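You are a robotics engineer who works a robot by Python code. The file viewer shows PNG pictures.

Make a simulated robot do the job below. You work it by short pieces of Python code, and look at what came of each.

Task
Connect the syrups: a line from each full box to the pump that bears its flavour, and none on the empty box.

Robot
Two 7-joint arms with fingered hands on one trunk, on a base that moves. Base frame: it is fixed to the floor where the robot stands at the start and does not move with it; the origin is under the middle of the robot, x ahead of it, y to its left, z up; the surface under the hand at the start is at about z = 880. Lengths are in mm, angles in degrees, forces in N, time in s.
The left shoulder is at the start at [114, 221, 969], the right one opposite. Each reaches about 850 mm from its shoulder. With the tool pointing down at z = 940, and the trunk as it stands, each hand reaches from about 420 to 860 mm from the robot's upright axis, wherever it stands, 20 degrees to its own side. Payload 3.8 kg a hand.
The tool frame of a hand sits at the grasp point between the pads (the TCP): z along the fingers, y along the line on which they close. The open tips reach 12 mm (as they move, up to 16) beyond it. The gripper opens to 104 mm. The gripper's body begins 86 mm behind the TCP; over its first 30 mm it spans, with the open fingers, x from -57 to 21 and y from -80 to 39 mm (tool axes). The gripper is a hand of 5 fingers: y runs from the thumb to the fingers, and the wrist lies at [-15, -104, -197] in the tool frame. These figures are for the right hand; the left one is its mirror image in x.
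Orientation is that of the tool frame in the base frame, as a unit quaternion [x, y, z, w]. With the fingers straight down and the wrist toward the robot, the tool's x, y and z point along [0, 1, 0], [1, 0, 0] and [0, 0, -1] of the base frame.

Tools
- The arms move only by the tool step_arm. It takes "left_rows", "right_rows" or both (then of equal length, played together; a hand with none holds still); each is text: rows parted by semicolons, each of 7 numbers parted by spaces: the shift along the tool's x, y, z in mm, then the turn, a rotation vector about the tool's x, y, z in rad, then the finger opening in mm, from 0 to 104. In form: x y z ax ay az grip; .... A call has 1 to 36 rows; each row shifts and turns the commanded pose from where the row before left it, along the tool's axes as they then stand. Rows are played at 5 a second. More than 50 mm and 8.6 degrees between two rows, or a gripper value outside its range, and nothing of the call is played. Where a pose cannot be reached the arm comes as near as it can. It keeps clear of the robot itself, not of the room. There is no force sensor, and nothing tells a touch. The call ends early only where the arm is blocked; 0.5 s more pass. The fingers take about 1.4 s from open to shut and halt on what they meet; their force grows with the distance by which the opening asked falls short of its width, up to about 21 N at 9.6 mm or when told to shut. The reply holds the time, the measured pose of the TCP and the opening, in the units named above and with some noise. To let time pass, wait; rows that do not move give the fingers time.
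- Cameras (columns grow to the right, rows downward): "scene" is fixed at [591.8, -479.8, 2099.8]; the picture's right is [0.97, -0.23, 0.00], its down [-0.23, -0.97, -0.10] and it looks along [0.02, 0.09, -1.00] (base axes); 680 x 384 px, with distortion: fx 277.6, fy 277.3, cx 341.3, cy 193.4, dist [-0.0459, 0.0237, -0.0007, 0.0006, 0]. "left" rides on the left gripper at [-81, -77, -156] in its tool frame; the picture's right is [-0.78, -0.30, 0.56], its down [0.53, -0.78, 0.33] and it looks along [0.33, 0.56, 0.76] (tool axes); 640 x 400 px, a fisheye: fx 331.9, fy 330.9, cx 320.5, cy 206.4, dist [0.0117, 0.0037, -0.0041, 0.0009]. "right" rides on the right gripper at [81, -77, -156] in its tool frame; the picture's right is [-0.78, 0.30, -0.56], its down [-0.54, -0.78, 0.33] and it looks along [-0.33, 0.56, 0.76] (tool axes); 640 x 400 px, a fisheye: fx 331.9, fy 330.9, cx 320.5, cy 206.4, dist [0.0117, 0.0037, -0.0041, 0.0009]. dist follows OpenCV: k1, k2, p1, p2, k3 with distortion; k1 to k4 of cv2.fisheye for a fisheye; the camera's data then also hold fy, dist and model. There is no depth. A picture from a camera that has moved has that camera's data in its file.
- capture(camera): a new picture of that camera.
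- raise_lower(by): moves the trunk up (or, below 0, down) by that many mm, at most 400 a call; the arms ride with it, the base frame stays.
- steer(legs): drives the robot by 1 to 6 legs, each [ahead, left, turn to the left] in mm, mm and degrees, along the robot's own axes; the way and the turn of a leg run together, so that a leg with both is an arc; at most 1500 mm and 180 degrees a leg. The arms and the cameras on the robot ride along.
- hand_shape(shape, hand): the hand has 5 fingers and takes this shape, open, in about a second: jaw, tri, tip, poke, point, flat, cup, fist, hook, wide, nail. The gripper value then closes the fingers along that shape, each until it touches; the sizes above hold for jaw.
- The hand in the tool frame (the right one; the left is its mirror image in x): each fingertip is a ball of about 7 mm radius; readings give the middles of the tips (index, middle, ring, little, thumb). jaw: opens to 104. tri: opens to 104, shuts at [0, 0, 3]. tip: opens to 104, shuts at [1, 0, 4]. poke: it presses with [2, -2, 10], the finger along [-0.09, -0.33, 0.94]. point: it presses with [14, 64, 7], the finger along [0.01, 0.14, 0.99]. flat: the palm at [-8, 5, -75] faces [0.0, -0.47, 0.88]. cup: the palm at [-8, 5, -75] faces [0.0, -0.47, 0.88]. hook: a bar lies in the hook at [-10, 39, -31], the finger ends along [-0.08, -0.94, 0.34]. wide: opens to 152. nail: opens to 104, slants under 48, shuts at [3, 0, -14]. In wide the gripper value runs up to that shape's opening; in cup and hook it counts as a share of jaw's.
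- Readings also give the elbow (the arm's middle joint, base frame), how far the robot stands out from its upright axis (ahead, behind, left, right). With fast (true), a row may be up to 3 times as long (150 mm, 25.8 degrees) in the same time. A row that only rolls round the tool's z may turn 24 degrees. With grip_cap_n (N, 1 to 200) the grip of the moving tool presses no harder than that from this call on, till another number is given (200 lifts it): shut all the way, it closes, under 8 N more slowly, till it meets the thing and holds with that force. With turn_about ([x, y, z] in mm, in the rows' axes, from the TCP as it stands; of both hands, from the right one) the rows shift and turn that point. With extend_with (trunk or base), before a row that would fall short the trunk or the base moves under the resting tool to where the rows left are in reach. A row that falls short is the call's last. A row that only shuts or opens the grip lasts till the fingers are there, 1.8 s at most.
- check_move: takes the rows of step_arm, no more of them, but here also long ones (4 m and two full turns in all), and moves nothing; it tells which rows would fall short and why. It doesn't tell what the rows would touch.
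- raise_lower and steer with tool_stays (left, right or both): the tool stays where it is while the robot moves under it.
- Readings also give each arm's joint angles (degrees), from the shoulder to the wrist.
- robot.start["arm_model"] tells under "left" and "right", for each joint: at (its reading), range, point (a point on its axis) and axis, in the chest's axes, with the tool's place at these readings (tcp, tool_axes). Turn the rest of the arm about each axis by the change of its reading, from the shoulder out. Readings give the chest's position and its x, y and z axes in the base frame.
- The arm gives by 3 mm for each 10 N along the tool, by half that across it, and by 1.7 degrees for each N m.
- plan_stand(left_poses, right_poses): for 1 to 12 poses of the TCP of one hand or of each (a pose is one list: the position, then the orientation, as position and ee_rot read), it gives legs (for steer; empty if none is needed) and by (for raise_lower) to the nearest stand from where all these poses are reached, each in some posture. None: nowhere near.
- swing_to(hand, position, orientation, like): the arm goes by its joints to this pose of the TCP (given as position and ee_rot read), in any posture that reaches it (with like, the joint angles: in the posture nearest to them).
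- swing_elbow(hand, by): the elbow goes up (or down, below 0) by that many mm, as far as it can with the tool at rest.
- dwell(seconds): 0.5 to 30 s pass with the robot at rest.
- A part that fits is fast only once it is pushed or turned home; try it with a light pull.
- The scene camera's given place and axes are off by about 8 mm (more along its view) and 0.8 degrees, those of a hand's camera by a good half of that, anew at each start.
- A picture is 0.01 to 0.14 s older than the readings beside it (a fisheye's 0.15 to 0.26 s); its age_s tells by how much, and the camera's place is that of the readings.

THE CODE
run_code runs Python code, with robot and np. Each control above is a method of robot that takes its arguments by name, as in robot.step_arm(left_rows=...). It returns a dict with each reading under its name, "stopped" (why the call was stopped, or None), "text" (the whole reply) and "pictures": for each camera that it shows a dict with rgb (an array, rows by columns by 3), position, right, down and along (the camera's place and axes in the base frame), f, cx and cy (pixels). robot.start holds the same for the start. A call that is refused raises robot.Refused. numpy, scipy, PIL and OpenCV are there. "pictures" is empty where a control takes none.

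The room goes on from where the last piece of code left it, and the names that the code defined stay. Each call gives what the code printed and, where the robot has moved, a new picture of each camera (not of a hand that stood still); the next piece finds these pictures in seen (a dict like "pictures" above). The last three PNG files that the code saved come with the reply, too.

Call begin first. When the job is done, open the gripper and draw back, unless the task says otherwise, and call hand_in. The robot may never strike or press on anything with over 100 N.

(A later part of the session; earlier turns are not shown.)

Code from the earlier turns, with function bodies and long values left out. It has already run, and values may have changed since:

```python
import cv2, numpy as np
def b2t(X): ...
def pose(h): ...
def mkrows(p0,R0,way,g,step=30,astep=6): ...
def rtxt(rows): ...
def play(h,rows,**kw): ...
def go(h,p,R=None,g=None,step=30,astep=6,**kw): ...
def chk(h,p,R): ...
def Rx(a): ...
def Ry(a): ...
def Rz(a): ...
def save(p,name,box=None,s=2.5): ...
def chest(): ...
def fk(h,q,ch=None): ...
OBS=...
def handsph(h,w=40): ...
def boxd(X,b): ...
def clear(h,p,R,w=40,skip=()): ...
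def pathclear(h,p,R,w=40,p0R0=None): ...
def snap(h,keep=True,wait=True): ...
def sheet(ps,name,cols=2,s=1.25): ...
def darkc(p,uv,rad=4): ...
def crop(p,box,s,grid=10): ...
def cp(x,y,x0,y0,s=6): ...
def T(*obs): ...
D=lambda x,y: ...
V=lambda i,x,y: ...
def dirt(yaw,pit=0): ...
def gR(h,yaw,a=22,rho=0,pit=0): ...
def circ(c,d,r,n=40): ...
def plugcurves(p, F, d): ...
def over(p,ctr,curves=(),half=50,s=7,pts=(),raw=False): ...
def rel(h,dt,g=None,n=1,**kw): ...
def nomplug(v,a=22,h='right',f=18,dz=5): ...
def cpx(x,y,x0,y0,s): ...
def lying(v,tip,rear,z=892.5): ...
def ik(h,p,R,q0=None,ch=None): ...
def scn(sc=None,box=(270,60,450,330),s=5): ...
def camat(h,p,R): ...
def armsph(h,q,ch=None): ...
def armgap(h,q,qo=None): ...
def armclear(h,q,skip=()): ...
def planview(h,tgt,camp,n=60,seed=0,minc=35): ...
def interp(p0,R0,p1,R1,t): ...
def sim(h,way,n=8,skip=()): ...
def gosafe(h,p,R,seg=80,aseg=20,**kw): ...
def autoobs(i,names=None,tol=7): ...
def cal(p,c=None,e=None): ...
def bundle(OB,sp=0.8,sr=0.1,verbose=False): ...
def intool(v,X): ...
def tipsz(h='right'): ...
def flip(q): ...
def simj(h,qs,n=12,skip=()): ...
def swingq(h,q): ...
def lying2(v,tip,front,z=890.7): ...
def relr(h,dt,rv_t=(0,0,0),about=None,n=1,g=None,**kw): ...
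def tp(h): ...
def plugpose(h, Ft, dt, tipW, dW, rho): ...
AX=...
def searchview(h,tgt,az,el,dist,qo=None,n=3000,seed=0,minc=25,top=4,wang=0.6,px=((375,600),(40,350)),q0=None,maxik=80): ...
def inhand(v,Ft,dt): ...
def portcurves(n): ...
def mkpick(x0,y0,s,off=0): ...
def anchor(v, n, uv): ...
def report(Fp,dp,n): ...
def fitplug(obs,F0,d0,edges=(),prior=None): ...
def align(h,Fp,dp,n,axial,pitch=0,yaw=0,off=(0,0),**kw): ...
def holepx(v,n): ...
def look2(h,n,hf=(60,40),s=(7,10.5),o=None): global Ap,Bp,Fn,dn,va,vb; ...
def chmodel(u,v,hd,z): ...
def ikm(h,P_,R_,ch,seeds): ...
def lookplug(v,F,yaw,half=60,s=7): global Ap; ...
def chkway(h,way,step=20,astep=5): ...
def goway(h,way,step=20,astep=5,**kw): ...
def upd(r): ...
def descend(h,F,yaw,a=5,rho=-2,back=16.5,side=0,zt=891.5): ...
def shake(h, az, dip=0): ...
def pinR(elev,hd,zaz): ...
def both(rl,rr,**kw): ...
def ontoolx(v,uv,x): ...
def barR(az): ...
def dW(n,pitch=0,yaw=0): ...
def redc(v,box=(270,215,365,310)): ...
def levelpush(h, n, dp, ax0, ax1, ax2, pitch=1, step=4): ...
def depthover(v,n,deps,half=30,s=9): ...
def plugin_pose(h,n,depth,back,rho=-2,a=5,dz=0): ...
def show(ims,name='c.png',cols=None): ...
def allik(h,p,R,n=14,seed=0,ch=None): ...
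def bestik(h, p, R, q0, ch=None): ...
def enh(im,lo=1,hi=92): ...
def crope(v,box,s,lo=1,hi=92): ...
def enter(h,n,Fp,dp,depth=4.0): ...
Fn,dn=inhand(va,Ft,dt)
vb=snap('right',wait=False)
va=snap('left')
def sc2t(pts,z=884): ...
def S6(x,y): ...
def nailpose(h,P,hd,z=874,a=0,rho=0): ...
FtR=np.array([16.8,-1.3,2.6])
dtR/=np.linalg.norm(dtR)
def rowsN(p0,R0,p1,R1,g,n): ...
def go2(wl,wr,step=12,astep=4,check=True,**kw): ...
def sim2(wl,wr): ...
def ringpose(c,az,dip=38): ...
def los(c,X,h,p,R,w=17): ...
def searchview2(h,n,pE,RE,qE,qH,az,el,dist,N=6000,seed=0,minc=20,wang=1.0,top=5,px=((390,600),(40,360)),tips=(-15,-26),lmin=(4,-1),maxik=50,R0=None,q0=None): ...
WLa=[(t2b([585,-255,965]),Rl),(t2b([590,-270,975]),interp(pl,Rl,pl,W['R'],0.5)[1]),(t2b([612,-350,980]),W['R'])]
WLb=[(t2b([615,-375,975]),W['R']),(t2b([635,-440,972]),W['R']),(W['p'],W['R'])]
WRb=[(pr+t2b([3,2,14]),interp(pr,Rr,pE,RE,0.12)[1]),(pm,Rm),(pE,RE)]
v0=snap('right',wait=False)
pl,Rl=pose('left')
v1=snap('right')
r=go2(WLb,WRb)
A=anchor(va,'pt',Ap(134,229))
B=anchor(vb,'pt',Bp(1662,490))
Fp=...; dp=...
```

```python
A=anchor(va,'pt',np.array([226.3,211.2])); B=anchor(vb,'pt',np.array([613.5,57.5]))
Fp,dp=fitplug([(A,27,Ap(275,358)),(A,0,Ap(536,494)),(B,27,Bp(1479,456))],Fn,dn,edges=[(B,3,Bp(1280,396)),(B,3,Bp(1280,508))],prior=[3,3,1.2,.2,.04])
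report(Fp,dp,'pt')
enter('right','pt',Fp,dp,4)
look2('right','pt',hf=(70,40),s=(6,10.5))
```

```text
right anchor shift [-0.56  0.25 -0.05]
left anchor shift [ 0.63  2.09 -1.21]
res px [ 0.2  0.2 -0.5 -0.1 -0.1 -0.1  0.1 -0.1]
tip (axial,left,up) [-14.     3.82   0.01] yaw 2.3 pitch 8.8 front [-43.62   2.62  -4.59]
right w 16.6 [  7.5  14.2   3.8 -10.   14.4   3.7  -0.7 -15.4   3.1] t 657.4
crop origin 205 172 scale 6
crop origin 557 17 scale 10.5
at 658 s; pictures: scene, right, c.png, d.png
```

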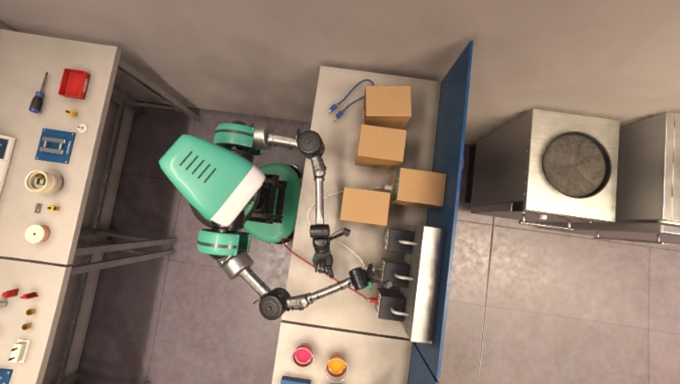

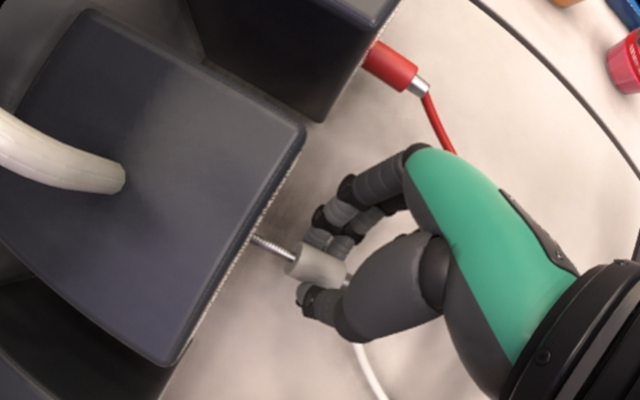

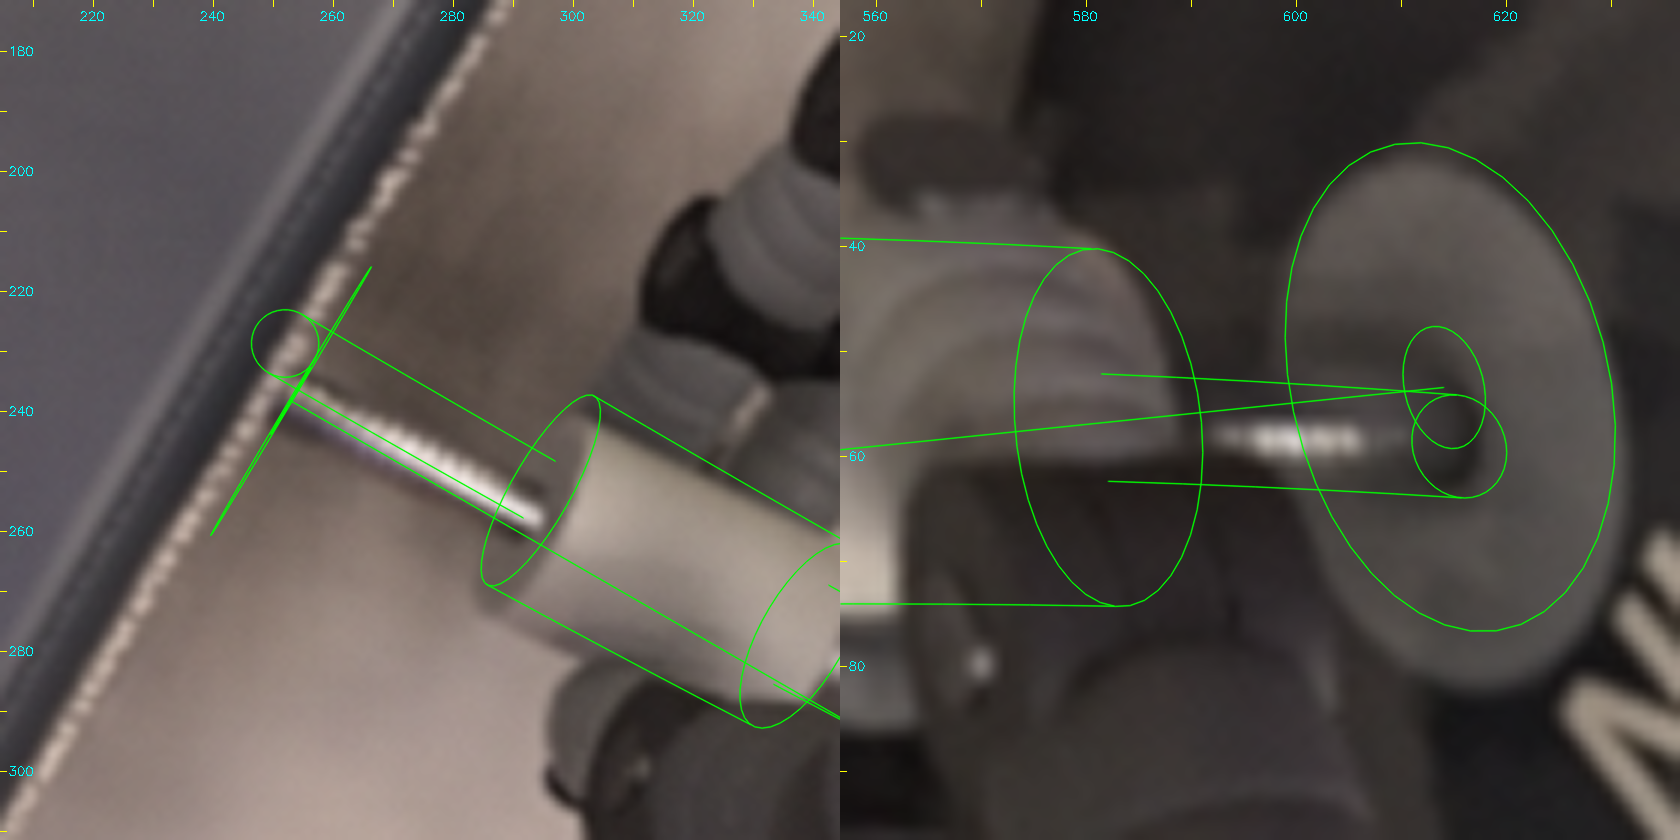

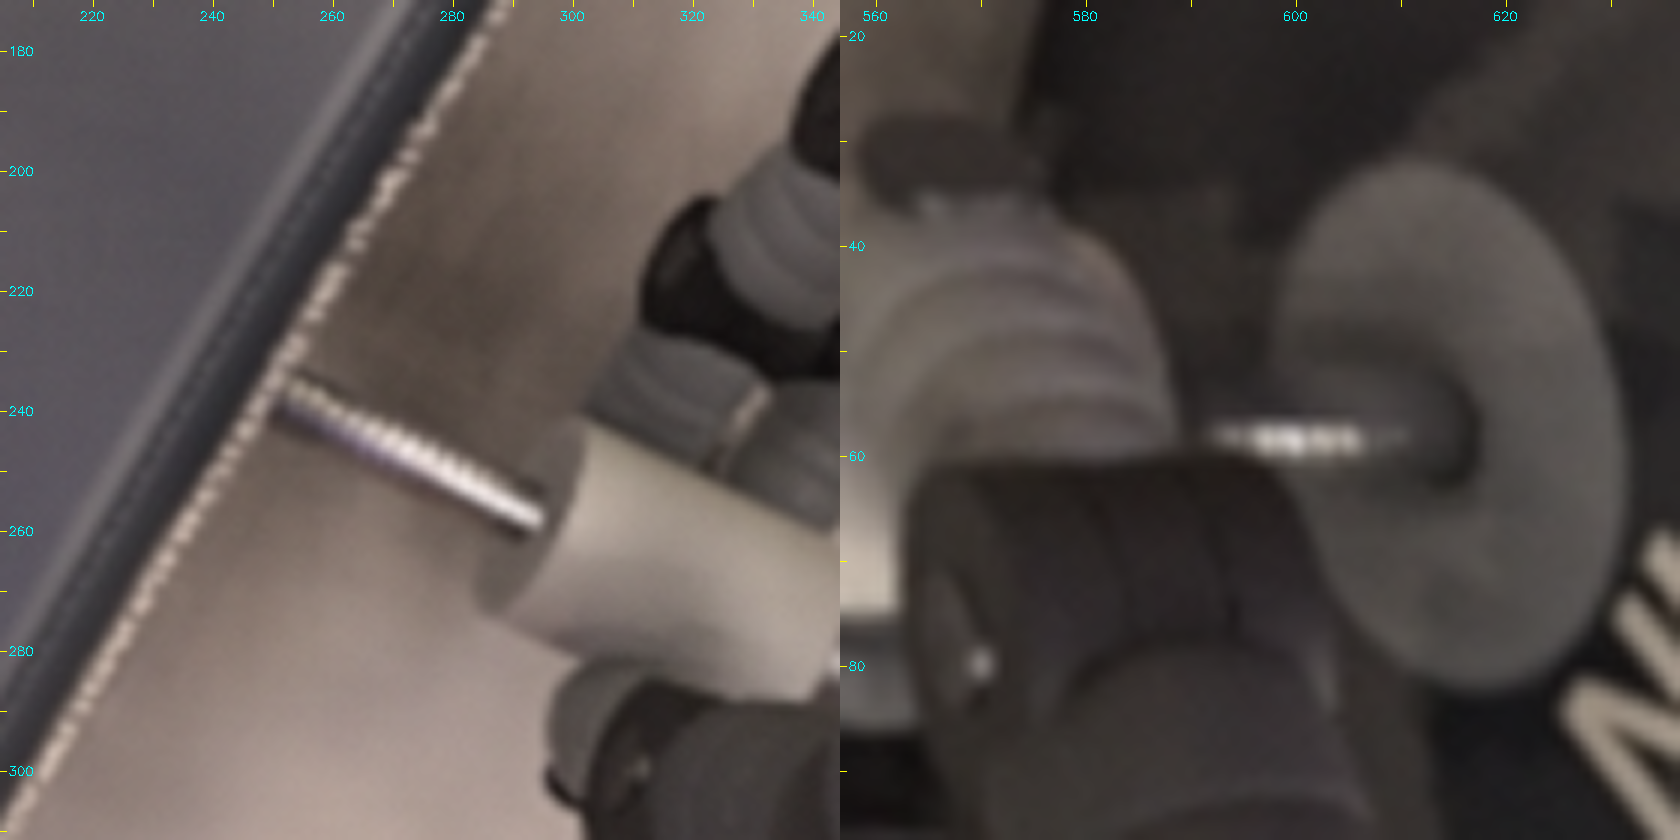

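```python
levelpush('right','pt',dp,3.5,7,21)
look2('right','pt',hf=(70,50),s=(6,8.4))
```

```text
err [-2.73  0.74  0.35]
right w 17.2 [  8.7  13.9   3.5 -10.   14.4   3.7  -0.7 -15.4   3.1] t 659.7
crop origin 203 171 scale 6
crop origin 540 7 scale 8.4
at 660 s; pictures: scene, right, c.png, d.png
```

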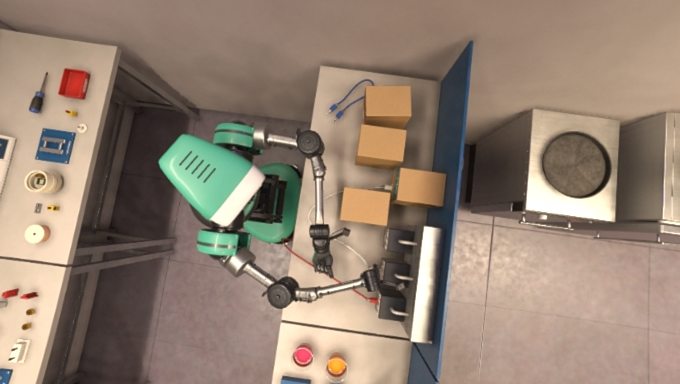

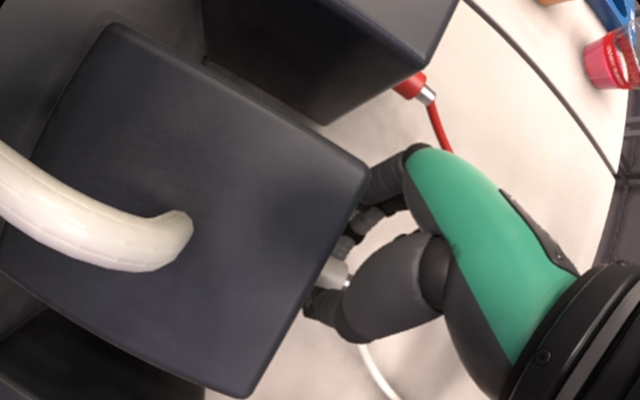

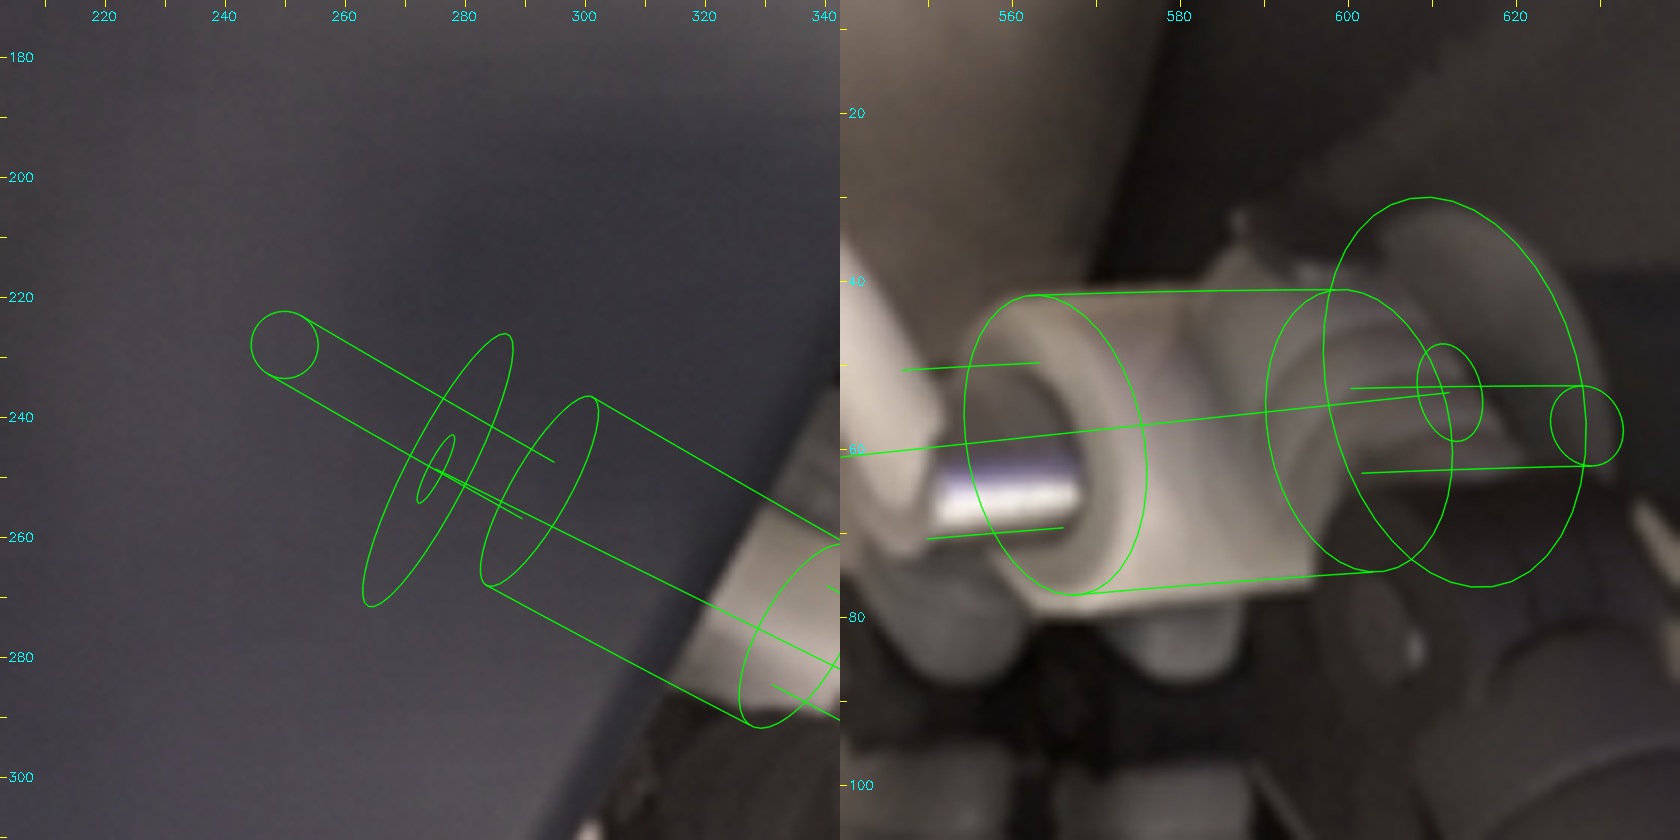

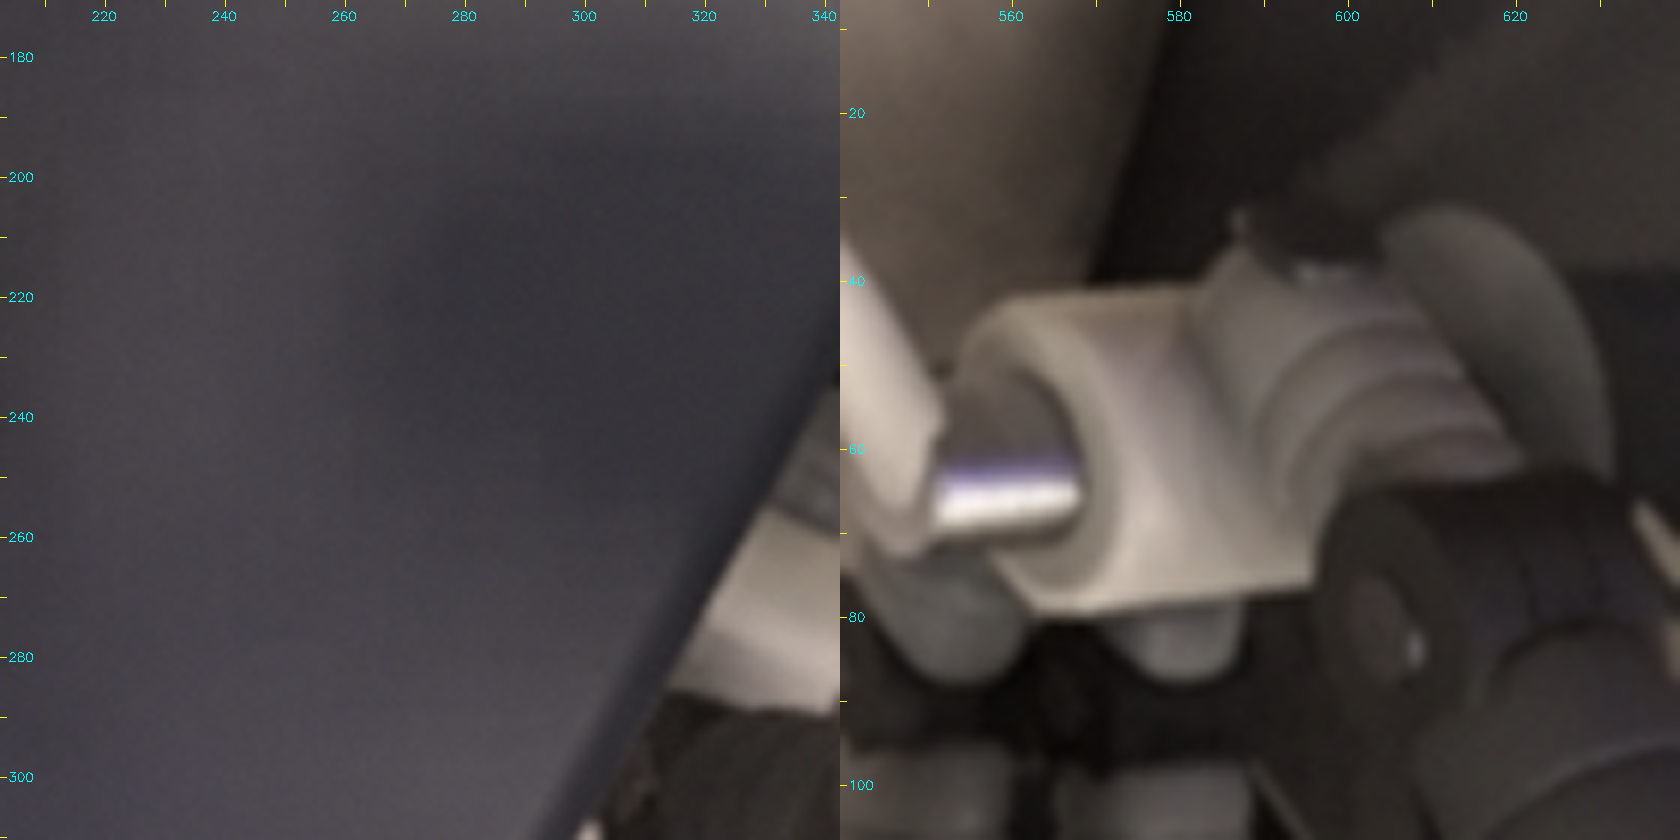

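```python
print('cam',b2t(va['position']),'TCP',b2t(pose('right')[0]))
print(OBS)
p,R=pose('right'); print(clear('right',p+15*AX['pt'],R) if 'clear' in globals() else None)
```

```text
cam [ 955.38 -425.05 1105.5 ] TCP [ 890.44 -410.46  926.  ]
{'table': (530, 1100, -2000, 460, 840, 881.0), 'cola': (760, 945, 184, 328, 880, 1071), 'empty': (757, 928, 24, 145, 880, 1071), 'tonic': (926, 1100, -124, -2, 880, 1071), 'lemon': (723, 896, -227, -101, 880, 1071), 'pumps': (917, 1100, -580, -235, 880, 1010), 'panel': (1014, 1100, -610, -205, 880, 1121), 'back': (1094, 1130, -2000, 470, 880, 1300), 'wall': (-1000, 2000, 482, 600, 0, 3000), 'cups': (580, 850, -1000, -740, 880, 1000), 't1': (953, 1016, -286, -272, 1000, 1063), 't2': (953, 1016, -416, -402, 1000, 1063), 't3': (953, 1016, -546, -532, 1000, 1063)}
[(np.float64(-5.0), 'pumps', 5), (np.float64(18.0), 'panel', 20)]
at 660 s; pictures: none, as the robot has not moved
```

```python
ax=b2t(AX['pt'])
p0=pose('right')[0].copy()
rel('right',5*ax,grip_cap_n=14); rel('right',5*ax); rel('right',3.5*ax)
vb=snap('left'); vb['e']=B['e']
show(depthover(vb,'pt',(27,30),half=45,s=9),'c.png'); tp('right')
```

```text
right at(t) [ 895.38 -409.95  926.9 ] moved [4.95 0.51 0.9 ] w 16.5
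right at(t) [ 897.92 -409.3   925.7 ] moved [ 2.53  0.65 -1.2 ] w 14.8
right at(t) [ 902.41 -408.43  926.3 ] moved [4.49 0.87 0.6 ] w 14.7
crop origin 534 15 scale 9
crop origin 538 15 scale 9
right w 14.8 [  8.3  12.7   4.1  -8.4  14.4   3.4  -1.8 -14.6   1.9] t 662.4
at 662 s; pictures: scene, right, c.png
```

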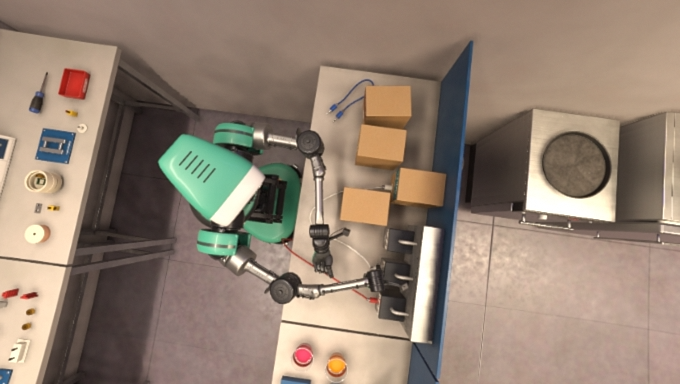

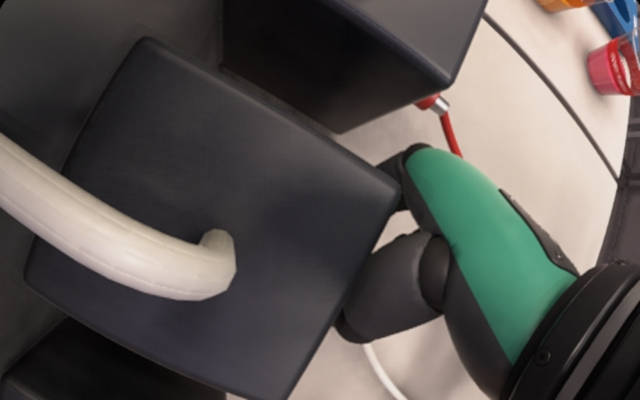

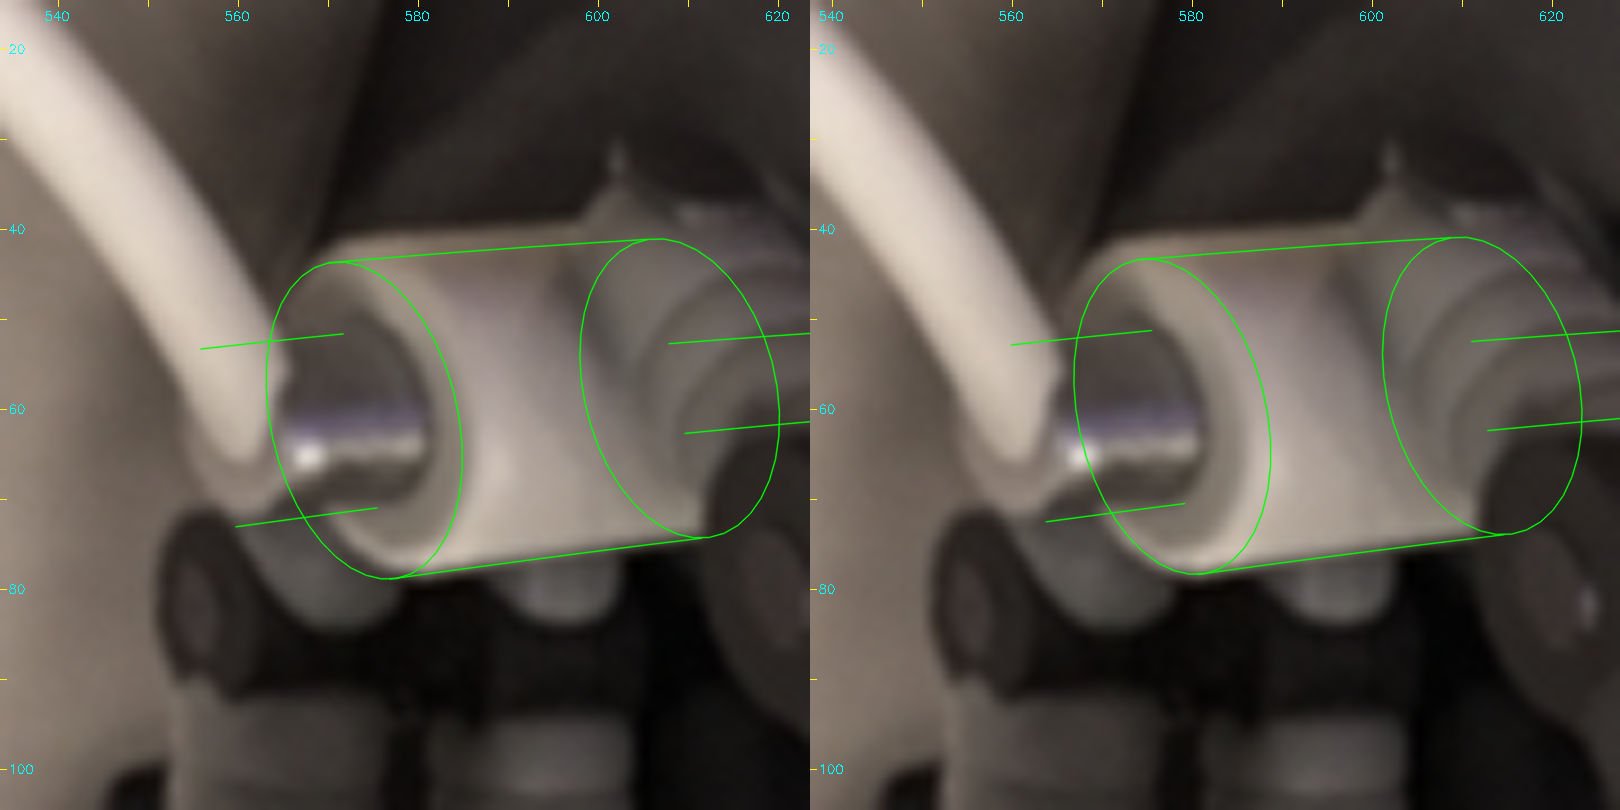

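```python
rel('right',-2*ax)
play('right',[[0,0,0,0,0,0,28]]); rel('right',-10*ax,n=2)
play('right',[[0,0,0,0,0,0,23]]); play('right',[[0,0,0,0,0,0,0]],grip_cap_n=20); tp('right')
v1=snap('left'); v1['e']=B['e']
rel('right',4*ax); rel('right',4*ax)
v2=snap('left'); v2['e']=B['e']; tp('right')
show(depthover(v1,'pt',(30,),half=45,s=9)+depthover(v2,'pt',(30,),half=45,s=9),'c.png')
```

```text
right at(t) [ 902.21 -408.19  926.2 ] moved [-0.35  0.08 -0.2 ] w 14.9
right at(t) [ 893.86 -409.89  925.5 ] moved [-10.64   0.09  -0.1 ] w 27.7
right w 15.6 [  8.6  13.7   4.1  -8.3  13.4   2.6  -0.6 -15.    2.5] t 667.6
right at(t) [ 895.56 -409.03  925.2 ] moved [ 0.92 -0.72  0.6 ] w 15.7
right at(t) [ 897.86 -409.43  925.1 ] moved [ 2.3 -0.4 -0.1] w 15.3
right w 16.0 [  8.6  13.7   4.1  -8.3  13.4   2.6  -2.2 -15.    2. ] t 670.0
crop origin 536 16 scale 9
crop origin 537 14 scale 9
at 670 s; pictures: scene, right, c.png
```

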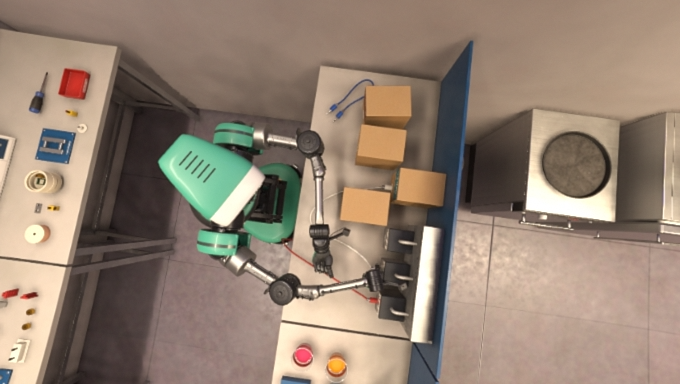

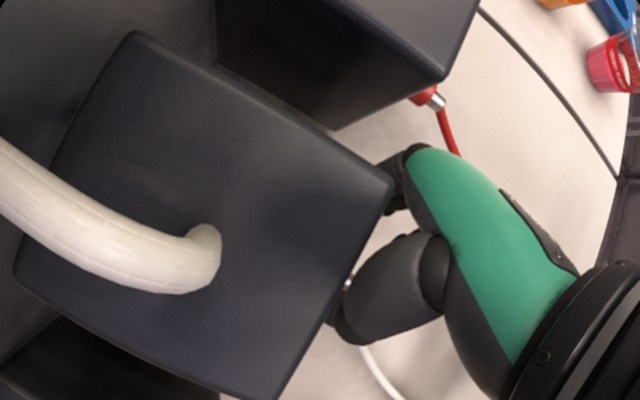

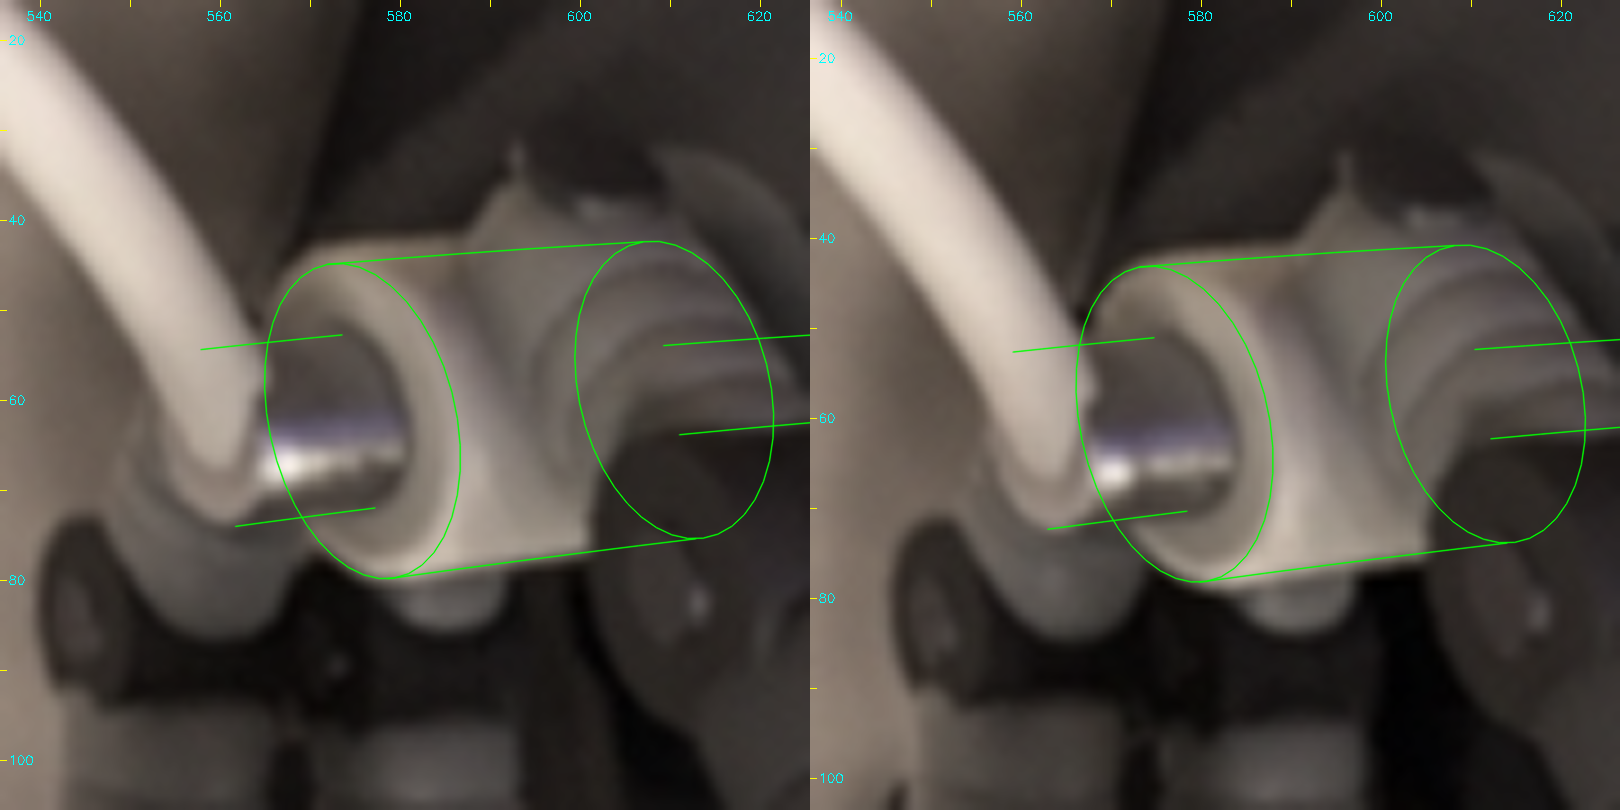

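```python
rel('right',2.5*ax)
v3=snap('left'); 
rel('right',-10.5*ax,n=2)
v4=snap('left')
rel('right',6*ax)
v5=snap('left')
rel('right',-2*ax)
bx=(540,20,640,110)
show([crop(v,bx,6) for v in (v1,v2,v3,v4,v5)],'c.png',3); tp('right')
```

```text
right at(t) [ 900.97 -408.88  926.5 ] moved [2.61 0.46 1.3 ] w 15.6
right at(t) [ 896.45 -408.26  925.7 ] moved [-4.49  0.53 -0.8 ] w 15.7
right at(t) [ 898.53 -409.49  925.3 ] moved [ 2.4  -1.22 -0.3 ] w 15.7
right at(t) [ 898.57 -409.59  925.2 ] moved [-0.09 -0.04 -0.1 ] w 15.7
right w 15.7 [  8.6  13.7   4.1  -8.3  13.4   2.6  -0.2 -15.7   1.7] t 673.7
at 674 s; pictures: scene, c.png
```

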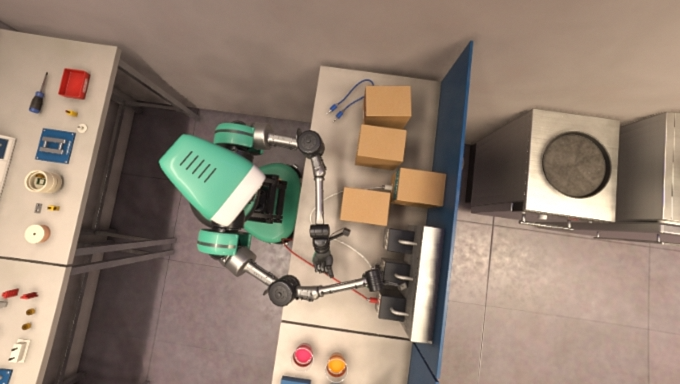

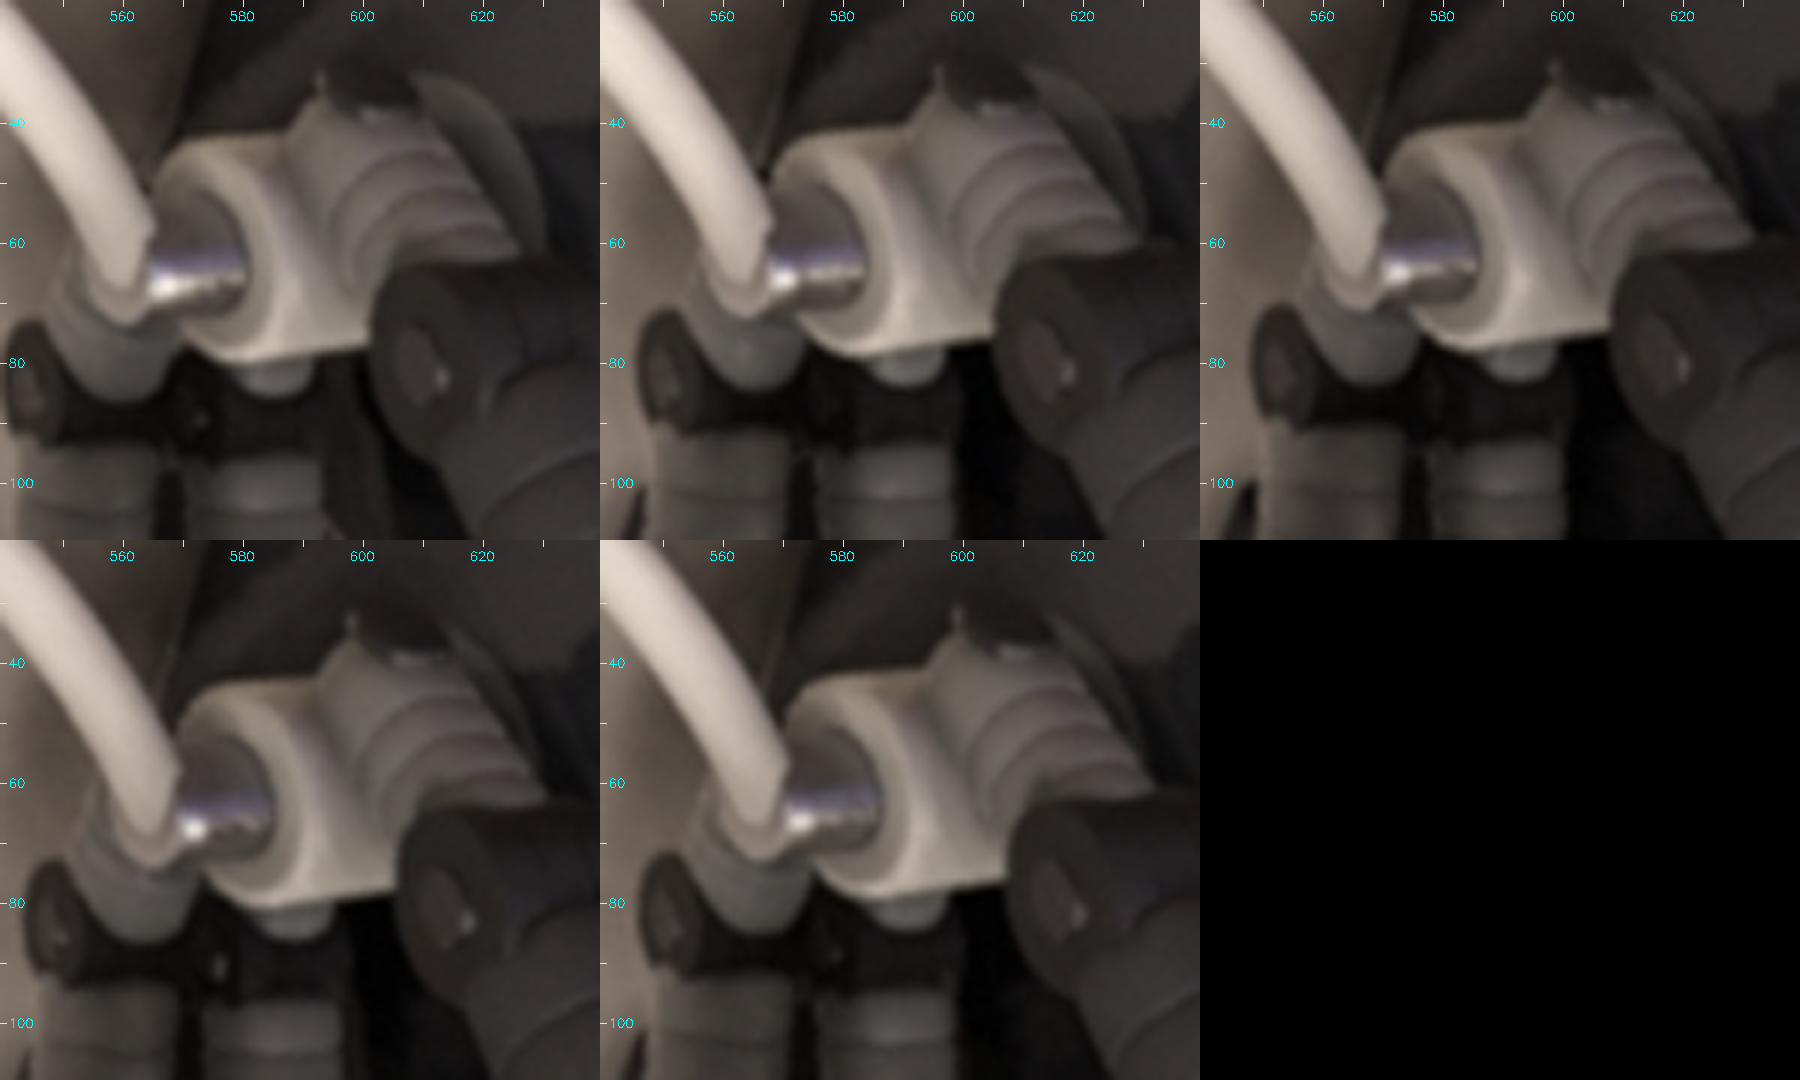

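```python
rel('right',8.5*ax,n=2)
v6=snap('left')
rel('right',-7*ax,n=2)
play('right',[[0,0,0,0,0,0,40]])
v7=snap('left')
p,R=pose('right')
goway('right',[(p-12*AX['pt']+R@np.array([0,0,-12.]),R),(p-45*AX['pt']+R@np.array([0,0,-45.]),R)])
v8=snap('left'); v9=snap('right',wait=False)
show([crop(v,bx,6) for v in (v5,v6,v7,v8)]+[crop(v9,(170,200,270,290),6)],'c.png',3); tp('right')
```

```text
right at(t) [ 902.42 -408.75  924.9 ] moved [ 3.86  0.84 -0.3 ] w 15.4
right at(t) [ 901.04 -408.21  923.9 ] moved [-1.41  1.71 -1.5 ] w 15.6
right at [ 848.34 -430.26  964.2 ] err [-2.04  0.38 -1.1 ] ang 0.00 elbow [ 529.24 -555.54 1076.8 ] q [117.4, 41.8, -79.4, 68.1, 81.8, -108.9, 120.4]
right w 40.9 [  8.9  26.5   4.3  -8.6  26.9   3.8   0.1 -28.    3.5] t 679.8
at 680 s; pictures: scene, right, c.png
```

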